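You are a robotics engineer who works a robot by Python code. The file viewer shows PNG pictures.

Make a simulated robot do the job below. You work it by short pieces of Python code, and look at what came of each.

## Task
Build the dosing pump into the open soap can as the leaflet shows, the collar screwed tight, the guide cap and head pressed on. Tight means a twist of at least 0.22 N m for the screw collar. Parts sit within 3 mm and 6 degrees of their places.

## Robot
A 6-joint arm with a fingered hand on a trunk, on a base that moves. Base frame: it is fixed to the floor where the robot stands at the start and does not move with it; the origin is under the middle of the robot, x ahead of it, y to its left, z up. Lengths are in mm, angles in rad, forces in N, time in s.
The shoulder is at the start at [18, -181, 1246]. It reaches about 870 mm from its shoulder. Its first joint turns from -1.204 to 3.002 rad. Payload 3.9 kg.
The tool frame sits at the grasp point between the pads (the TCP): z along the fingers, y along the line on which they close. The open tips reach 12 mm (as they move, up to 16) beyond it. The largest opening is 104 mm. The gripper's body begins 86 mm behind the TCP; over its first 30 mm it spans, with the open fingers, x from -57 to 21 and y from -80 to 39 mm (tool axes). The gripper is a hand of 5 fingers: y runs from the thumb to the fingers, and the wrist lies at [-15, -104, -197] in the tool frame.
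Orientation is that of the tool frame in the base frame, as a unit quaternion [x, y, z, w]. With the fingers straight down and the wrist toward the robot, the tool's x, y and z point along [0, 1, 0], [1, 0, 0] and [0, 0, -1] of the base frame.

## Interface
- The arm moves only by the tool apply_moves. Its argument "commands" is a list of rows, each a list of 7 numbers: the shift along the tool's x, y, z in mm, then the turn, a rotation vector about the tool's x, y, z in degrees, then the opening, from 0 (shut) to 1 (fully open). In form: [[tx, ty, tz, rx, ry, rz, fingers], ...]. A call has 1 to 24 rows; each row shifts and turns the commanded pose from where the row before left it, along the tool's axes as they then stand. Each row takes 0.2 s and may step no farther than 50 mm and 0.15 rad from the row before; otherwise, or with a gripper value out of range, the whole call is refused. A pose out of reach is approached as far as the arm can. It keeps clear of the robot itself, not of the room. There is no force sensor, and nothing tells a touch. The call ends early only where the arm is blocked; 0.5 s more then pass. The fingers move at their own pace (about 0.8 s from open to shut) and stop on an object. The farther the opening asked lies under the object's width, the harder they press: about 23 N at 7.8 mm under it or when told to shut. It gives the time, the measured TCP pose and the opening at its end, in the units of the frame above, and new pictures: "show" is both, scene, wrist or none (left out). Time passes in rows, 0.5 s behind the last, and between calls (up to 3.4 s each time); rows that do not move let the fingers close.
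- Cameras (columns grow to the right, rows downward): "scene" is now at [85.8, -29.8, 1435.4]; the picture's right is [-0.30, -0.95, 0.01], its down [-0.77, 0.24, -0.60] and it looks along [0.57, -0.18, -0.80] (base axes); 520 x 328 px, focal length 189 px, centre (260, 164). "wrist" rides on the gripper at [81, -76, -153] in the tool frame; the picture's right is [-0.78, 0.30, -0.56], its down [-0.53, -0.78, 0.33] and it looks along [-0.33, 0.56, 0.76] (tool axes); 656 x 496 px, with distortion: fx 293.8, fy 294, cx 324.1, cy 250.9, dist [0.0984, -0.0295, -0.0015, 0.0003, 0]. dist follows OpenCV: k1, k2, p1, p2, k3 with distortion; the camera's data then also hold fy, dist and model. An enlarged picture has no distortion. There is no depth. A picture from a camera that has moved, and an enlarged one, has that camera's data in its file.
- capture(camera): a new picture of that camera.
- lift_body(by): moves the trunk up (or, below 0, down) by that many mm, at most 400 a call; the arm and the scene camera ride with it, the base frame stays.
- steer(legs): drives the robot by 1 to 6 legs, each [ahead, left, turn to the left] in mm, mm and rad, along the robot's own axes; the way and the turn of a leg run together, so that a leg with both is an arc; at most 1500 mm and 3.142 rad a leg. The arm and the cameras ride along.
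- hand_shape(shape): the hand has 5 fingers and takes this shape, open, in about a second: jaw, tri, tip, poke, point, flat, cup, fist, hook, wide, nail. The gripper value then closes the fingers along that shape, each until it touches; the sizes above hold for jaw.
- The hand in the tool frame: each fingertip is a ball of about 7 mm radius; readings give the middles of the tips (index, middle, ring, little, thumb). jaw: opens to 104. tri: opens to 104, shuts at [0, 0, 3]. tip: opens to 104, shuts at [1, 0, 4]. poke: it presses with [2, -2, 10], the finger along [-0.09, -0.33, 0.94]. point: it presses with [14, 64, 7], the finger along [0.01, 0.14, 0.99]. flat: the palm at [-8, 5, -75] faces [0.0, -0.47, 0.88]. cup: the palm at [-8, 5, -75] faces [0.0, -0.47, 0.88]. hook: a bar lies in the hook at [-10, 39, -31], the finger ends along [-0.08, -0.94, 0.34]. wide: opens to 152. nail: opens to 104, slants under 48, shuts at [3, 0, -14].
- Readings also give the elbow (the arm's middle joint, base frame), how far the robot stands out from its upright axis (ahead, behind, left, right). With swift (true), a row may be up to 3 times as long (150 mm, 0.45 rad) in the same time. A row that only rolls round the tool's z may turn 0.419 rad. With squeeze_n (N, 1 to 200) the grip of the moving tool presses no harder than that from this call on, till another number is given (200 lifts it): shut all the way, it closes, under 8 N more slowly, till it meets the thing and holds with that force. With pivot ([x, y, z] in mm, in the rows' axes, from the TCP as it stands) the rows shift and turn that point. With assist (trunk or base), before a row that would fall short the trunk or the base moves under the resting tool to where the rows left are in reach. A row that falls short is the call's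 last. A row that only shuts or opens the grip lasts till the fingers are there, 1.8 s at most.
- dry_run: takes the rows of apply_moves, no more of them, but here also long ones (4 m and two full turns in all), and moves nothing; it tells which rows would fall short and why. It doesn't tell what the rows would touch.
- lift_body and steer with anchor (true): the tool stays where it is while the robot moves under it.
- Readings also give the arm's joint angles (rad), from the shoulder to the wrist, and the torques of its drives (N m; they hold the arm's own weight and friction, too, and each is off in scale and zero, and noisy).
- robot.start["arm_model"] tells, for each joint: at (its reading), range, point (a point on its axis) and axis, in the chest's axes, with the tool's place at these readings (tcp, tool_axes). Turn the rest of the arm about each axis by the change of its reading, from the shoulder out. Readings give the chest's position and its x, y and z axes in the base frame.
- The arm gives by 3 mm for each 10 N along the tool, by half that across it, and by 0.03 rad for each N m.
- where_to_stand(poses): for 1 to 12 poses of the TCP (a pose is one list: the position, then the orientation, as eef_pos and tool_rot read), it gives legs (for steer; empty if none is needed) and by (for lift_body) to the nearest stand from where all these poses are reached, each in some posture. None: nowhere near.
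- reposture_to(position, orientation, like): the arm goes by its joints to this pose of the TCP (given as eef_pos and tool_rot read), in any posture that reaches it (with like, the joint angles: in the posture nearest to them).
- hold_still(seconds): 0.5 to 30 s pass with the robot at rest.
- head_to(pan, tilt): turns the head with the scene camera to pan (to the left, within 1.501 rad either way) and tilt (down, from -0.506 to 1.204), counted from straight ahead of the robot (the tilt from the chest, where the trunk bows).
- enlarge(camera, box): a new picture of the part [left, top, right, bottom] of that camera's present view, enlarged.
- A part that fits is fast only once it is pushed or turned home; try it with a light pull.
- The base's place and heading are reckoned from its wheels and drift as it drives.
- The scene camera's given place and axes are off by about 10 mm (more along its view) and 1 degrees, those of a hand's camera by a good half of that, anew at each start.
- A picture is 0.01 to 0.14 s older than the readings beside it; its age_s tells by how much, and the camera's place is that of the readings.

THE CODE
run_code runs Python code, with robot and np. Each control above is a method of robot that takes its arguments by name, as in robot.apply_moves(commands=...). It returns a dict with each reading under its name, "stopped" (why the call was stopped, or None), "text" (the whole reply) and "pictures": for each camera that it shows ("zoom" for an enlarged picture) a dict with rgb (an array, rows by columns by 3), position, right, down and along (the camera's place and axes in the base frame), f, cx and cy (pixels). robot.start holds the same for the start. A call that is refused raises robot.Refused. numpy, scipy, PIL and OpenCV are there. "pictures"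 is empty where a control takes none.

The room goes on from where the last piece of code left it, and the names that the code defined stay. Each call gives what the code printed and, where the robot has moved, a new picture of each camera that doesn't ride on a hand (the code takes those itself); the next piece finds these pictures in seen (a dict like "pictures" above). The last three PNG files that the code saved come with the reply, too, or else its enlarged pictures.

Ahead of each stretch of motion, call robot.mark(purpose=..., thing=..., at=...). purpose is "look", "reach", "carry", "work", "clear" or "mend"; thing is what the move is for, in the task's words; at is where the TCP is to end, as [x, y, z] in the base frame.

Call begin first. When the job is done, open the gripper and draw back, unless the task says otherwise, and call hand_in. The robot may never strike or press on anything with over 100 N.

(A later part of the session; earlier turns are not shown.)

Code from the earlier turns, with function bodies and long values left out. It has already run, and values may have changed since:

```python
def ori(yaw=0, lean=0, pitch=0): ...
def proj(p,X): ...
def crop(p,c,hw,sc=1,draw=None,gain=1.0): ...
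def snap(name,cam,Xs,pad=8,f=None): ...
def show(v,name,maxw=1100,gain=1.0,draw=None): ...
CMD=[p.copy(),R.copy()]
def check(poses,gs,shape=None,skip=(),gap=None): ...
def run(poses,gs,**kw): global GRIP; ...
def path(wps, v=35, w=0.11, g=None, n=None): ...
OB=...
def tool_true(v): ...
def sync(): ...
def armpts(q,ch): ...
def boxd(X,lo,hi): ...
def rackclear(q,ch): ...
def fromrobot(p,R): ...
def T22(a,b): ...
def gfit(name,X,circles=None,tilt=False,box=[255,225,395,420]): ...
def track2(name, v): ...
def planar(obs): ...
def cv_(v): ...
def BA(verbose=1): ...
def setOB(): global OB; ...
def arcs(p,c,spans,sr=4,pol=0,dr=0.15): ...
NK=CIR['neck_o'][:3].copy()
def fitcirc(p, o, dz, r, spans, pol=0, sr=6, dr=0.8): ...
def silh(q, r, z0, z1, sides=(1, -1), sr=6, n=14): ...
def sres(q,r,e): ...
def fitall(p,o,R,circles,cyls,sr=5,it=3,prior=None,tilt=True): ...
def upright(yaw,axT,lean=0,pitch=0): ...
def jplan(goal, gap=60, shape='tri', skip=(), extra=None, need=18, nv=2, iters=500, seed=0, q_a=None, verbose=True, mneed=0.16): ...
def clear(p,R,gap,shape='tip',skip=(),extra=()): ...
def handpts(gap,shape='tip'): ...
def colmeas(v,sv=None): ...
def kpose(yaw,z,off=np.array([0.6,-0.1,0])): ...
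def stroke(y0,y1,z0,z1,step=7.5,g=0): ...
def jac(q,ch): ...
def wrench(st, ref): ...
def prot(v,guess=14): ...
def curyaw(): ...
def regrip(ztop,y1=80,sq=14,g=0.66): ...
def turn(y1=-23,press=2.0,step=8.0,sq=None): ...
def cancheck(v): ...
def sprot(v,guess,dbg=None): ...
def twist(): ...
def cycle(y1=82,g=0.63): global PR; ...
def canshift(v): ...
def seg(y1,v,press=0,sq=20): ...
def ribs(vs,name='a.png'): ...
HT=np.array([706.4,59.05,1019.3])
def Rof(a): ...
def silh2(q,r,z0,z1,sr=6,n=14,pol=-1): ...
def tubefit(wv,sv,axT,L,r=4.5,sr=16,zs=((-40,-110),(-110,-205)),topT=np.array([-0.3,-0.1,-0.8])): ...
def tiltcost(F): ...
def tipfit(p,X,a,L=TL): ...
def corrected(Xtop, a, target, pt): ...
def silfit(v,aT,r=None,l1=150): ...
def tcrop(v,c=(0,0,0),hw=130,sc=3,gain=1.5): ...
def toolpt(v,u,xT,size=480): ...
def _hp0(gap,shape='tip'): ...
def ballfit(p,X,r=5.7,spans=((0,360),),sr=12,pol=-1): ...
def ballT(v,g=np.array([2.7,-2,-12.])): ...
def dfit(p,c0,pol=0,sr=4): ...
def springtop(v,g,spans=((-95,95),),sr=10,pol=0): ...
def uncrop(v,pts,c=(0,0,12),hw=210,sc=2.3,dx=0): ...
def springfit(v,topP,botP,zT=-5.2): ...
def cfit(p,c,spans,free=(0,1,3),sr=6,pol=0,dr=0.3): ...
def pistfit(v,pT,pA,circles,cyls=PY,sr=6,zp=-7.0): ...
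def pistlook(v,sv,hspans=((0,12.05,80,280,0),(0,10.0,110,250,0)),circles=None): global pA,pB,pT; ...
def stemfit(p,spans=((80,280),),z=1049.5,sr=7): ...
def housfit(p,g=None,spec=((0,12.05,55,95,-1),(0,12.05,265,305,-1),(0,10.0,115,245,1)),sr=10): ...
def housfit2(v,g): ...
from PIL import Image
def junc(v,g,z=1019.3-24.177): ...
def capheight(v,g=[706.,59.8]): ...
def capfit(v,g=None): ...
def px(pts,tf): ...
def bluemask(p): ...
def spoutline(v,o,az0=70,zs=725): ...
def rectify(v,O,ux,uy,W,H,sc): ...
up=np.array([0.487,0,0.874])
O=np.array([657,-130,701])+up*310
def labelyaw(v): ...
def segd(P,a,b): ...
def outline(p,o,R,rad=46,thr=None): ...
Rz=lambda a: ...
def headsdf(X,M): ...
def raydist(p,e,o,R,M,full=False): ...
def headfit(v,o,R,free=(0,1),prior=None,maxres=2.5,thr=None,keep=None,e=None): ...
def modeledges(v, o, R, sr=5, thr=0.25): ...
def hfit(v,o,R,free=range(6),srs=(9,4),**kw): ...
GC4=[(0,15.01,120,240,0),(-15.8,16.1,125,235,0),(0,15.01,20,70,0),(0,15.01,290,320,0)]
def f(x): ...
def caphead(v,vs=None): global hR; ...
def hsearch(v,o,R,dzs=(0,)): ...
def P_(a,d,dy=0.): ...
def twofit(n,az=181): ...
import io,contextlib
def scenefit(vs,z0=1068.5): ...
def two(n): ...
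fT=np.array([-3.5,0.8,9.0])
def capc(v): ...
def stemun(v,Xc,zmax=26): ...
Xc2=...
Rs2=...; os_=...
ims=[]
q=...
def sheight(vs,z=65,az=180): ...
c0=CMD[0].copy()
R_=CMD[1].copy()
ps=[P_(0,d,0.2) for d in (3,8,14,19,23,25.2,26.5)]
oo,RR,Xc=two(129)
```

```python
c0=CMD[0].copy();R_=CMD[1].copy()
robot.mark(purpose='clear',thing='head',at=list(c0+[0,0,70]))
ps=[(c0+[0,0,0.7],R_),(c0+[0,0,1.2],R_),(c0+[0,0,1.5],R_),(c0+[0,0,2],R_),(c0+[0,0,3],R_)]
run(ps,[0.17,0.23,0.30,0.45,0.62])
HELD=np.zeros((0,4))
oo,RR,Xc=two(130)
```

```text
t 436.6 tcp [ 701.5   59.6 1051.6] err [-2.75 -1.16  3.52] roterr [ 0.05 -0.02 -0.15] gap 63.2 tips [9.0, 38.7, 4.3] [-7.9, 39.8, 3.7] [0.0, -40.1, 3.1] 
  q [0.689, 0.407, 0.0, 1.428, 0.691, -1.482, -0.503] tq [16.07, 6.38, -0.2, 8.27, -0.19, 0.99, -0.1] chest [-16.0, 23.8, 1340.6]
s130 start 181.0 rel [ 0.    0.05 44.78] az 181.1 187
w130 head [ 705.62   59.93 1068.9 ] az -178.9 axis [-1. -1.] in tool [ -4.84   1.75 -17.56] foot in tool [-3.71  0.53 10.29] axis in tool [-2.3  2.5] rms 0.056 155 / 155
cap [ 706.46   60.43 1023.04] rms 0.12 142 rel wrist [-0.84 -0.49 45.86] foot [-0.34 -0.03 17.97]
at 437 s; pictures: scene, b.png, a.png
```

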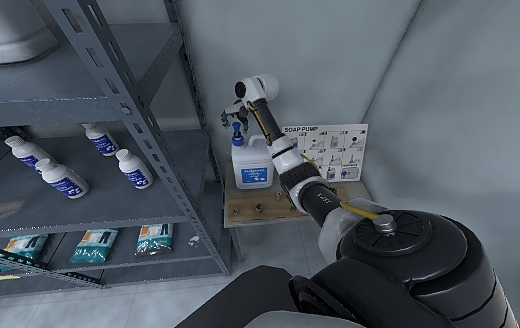

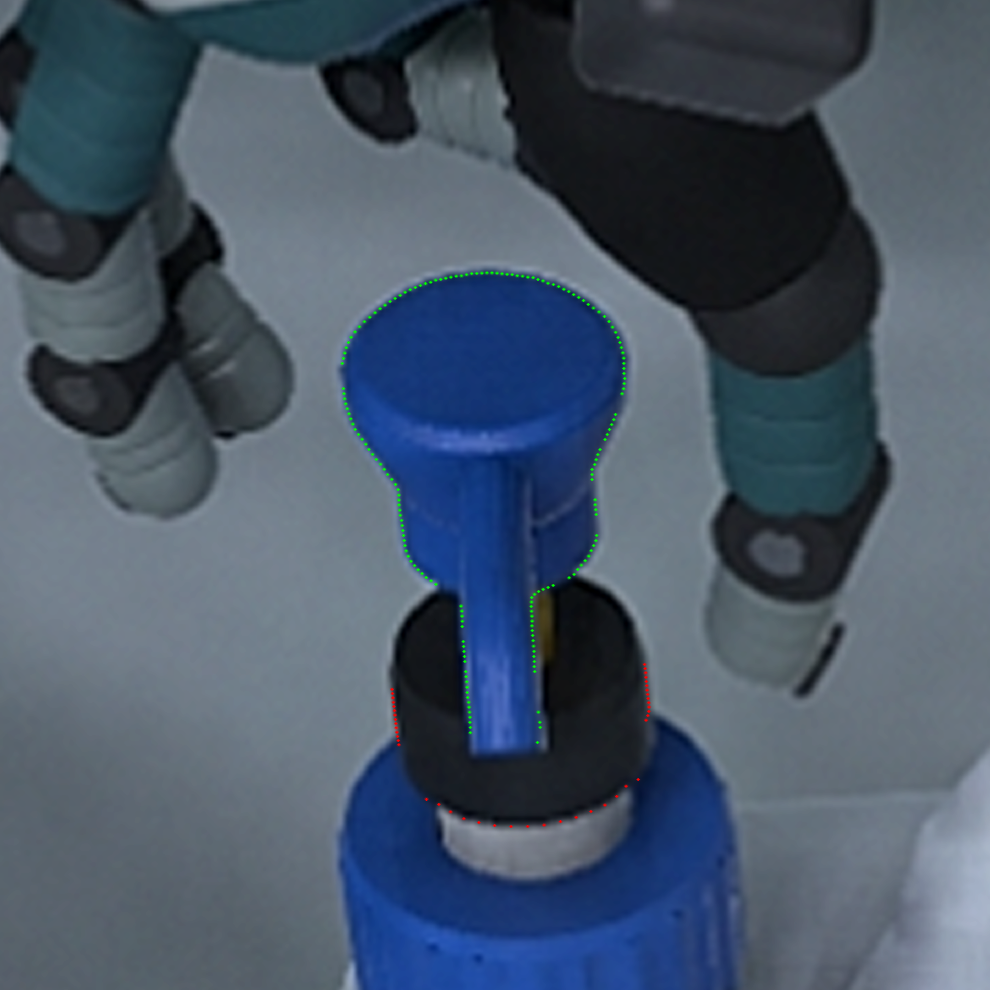

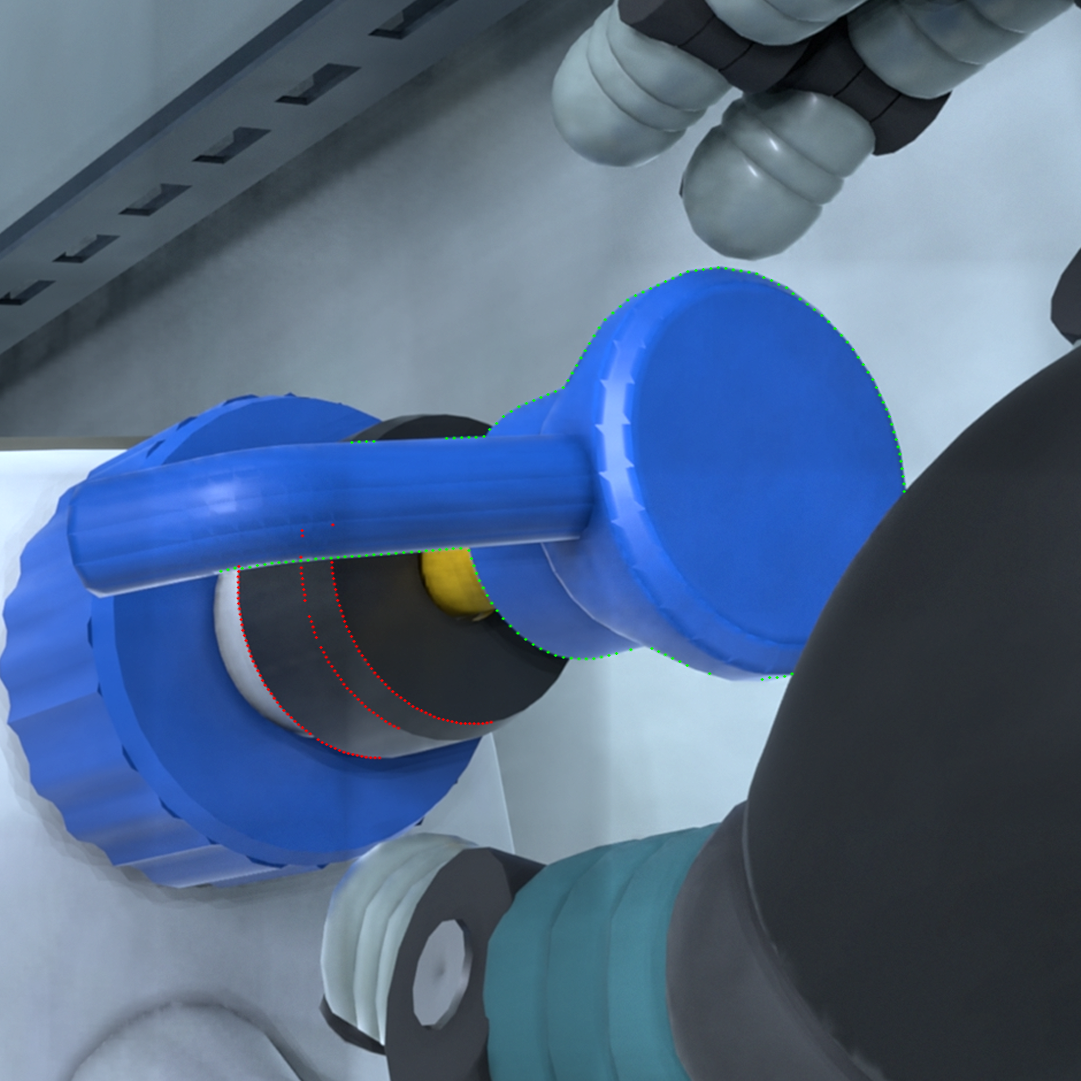

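```python
OB['hous']=OB['hous']+[(706.4,59.05,17.5,1069.)]+[(706.4-x,59.05,6,1066.) for x in (24,33,42,51)]
c0=CMD[0].copy();R_=CMD[1].copy()
wps=[(c0+[0,0,40],R_),(c0+[-4,-4,85],R_),(np.array([650.,10,1160]),ori(45)),(np.array([600.,-30,1165]),ori(30))]
ps,gs=path(wps,v=25,w=0.09,g=[0.7,0.9,1.0,1.0])
print([(round(clear(p_,R__,104*g,'tri')[0]),clear(p_,R__,104*g,'tri')[1]) for (p_,R__),g in zip(ps,gs)])
ok=check(ps,gs,'tri')
```

```text
[(10, 'hous'), (16, 'hous'), (25, 'hous'), (49, 'hous'), (67, 'hous'), (72, 'hous'), (78, 'hous'), (81, 'hous'), (87, 'hous'), (93, 'hous'), (97, 'hous'), (100, 'hous')]
rows 12 maxstep 28.1 mm 0.087 rad ikerr 0.0 margin 0.22 dq 0.14 clear 10.0 hous @0 qend [ 0.46  0.78  2.11  0.77 -1.77  0.39]
dry: every row is in reach
at 437 s; pictures: scene
```

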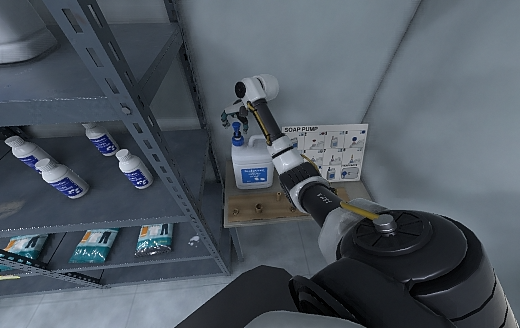

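```python
ims=[]
for v in ['w0','w1','w30']:
    im=rectify(v,O+[0,-20-(135 if v!='w30' else 128),0]-up*(205+(40 if v!='w30' else 40)),[0,-1,0],-up,36,68,11);ims.append(np.clip(im*1.5,0,255).astype(np.uint8))
Image.fromarray(np.hstack(ims)).save('a.png')
```

```text
at 437 s; pictures: a.png
```

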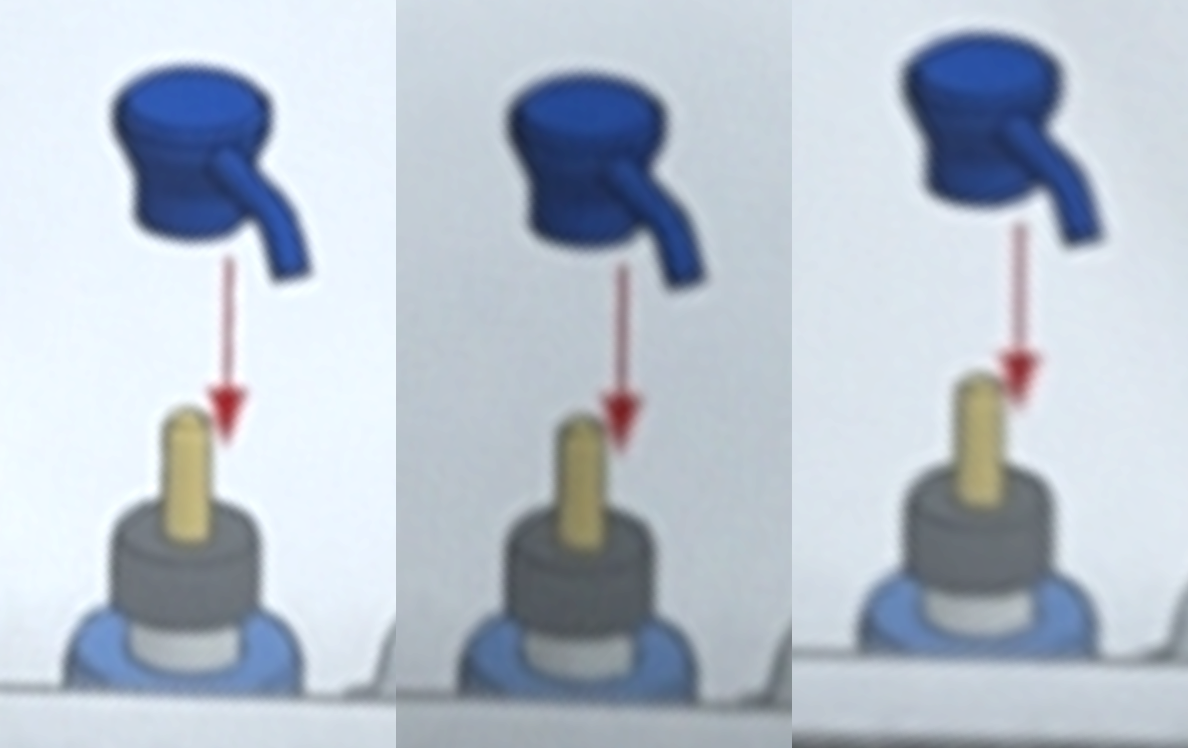

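```python
robot.mark(purpose='clear',thing='head',at=[600.,-30,1165])
run(ps,gs)
rl,Rs2=None,None
snap('s131','scene',[NK+[0,0,130],NK+[-60,45,0],NK+[40,-45,0],NK+[40,45,110]],3);rl,Rs2=scenefit('s131')
snap('s131b','scene',[NK+[0,0,120],[470,160,700],[470,-520,700],[800,-580,980],[800,160,950]],6);show('s131b','a.png',gain=1.3)
print(canshift('s131c'))
p=robot.capture(camera='wrist')['pictures']['wrist'];Image.fromarray(p['rgb']).save('c.png')
```

```text
t 439.4 tcp [ 596.7  -29.5 1168.5] err [-3.3  0.5  3.5] roterr [-0.41 -0.03 -0.16] gap 98.2 tips [9.1, 58.3, 3.2] [-8.2, 59.2, 5.1] [-0.5, -60.4, 1.0] 
  q [0.483, 0.747, 0.0, 2.126, 0.744, -1.824, 0.386] tq [11.82, 10.61, 0.03, 4.54, -0.47, 1.16, -0.15] chest [-16.0, 22.1, 1340.3]
s131 start 181.0 rel [ 0.    0.05 44.82] az 181.1 192
s131b scale 1
[[ 1  0]
 [ 0  0]
 [ 0  0]
 [ 0  0]
 [-1  0]
 [ 0  0]
 [ 0  0]]
at 439 s; pictures: scene, b.png, a.png, c.png
```

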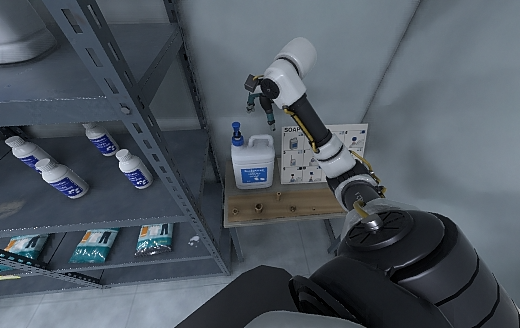

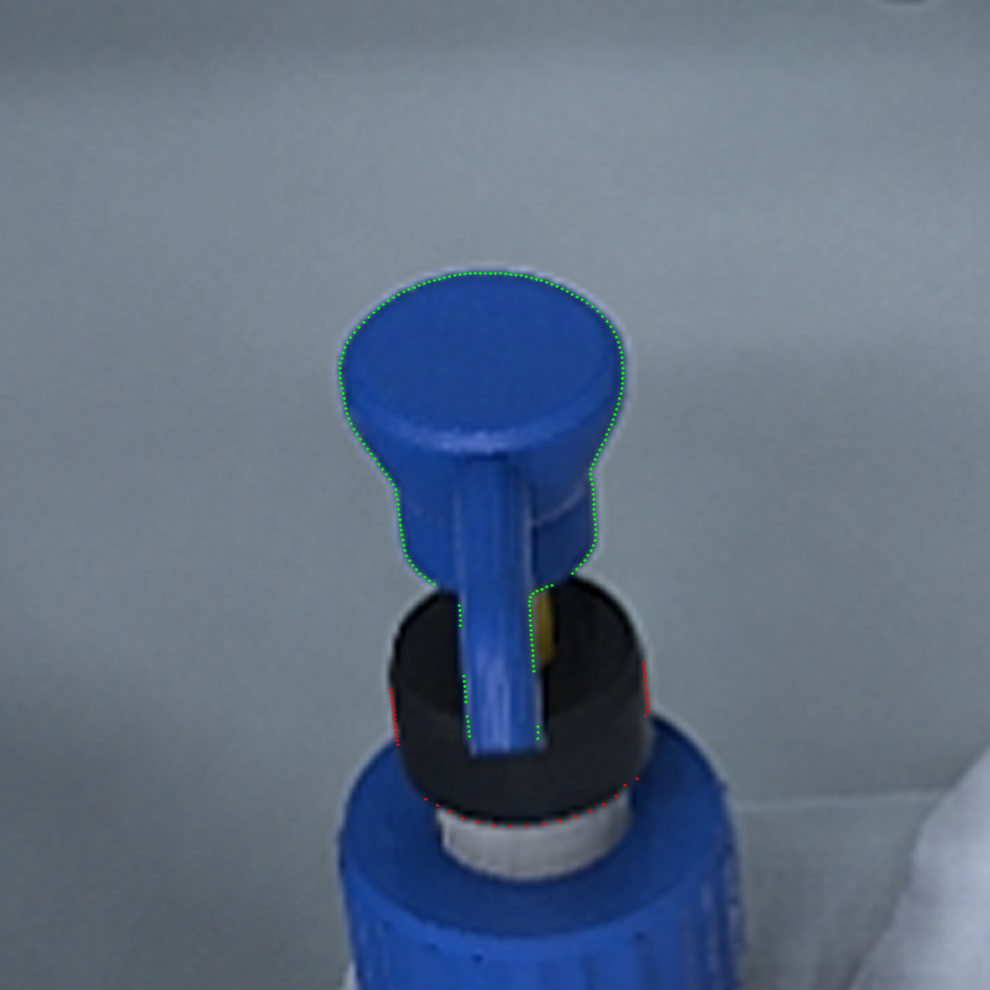

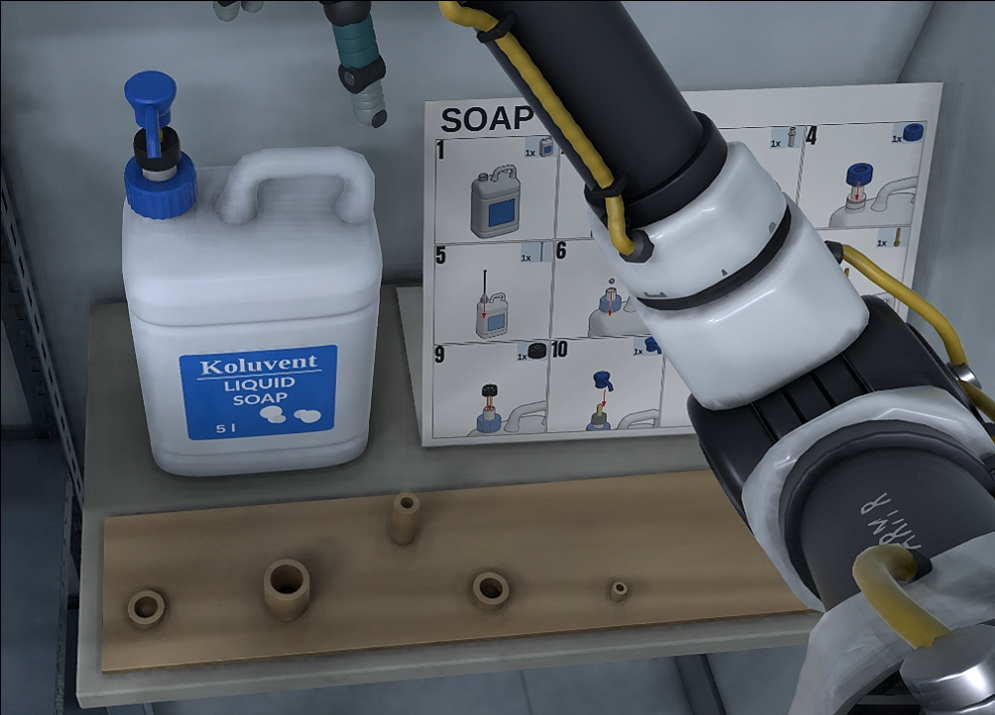

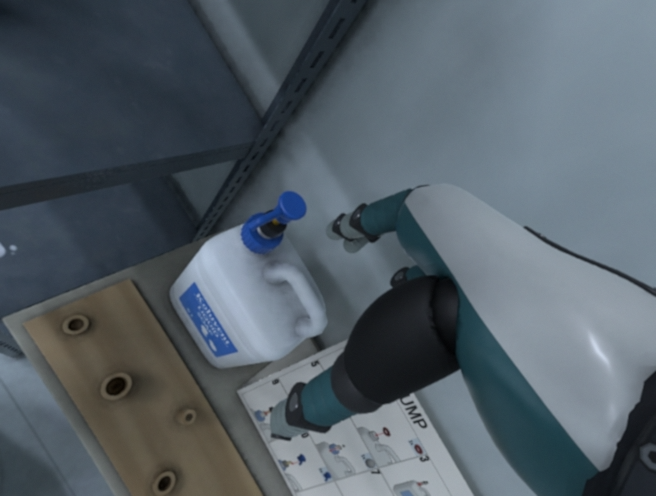

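Request:
hand_in()

```text
Handed in.
```

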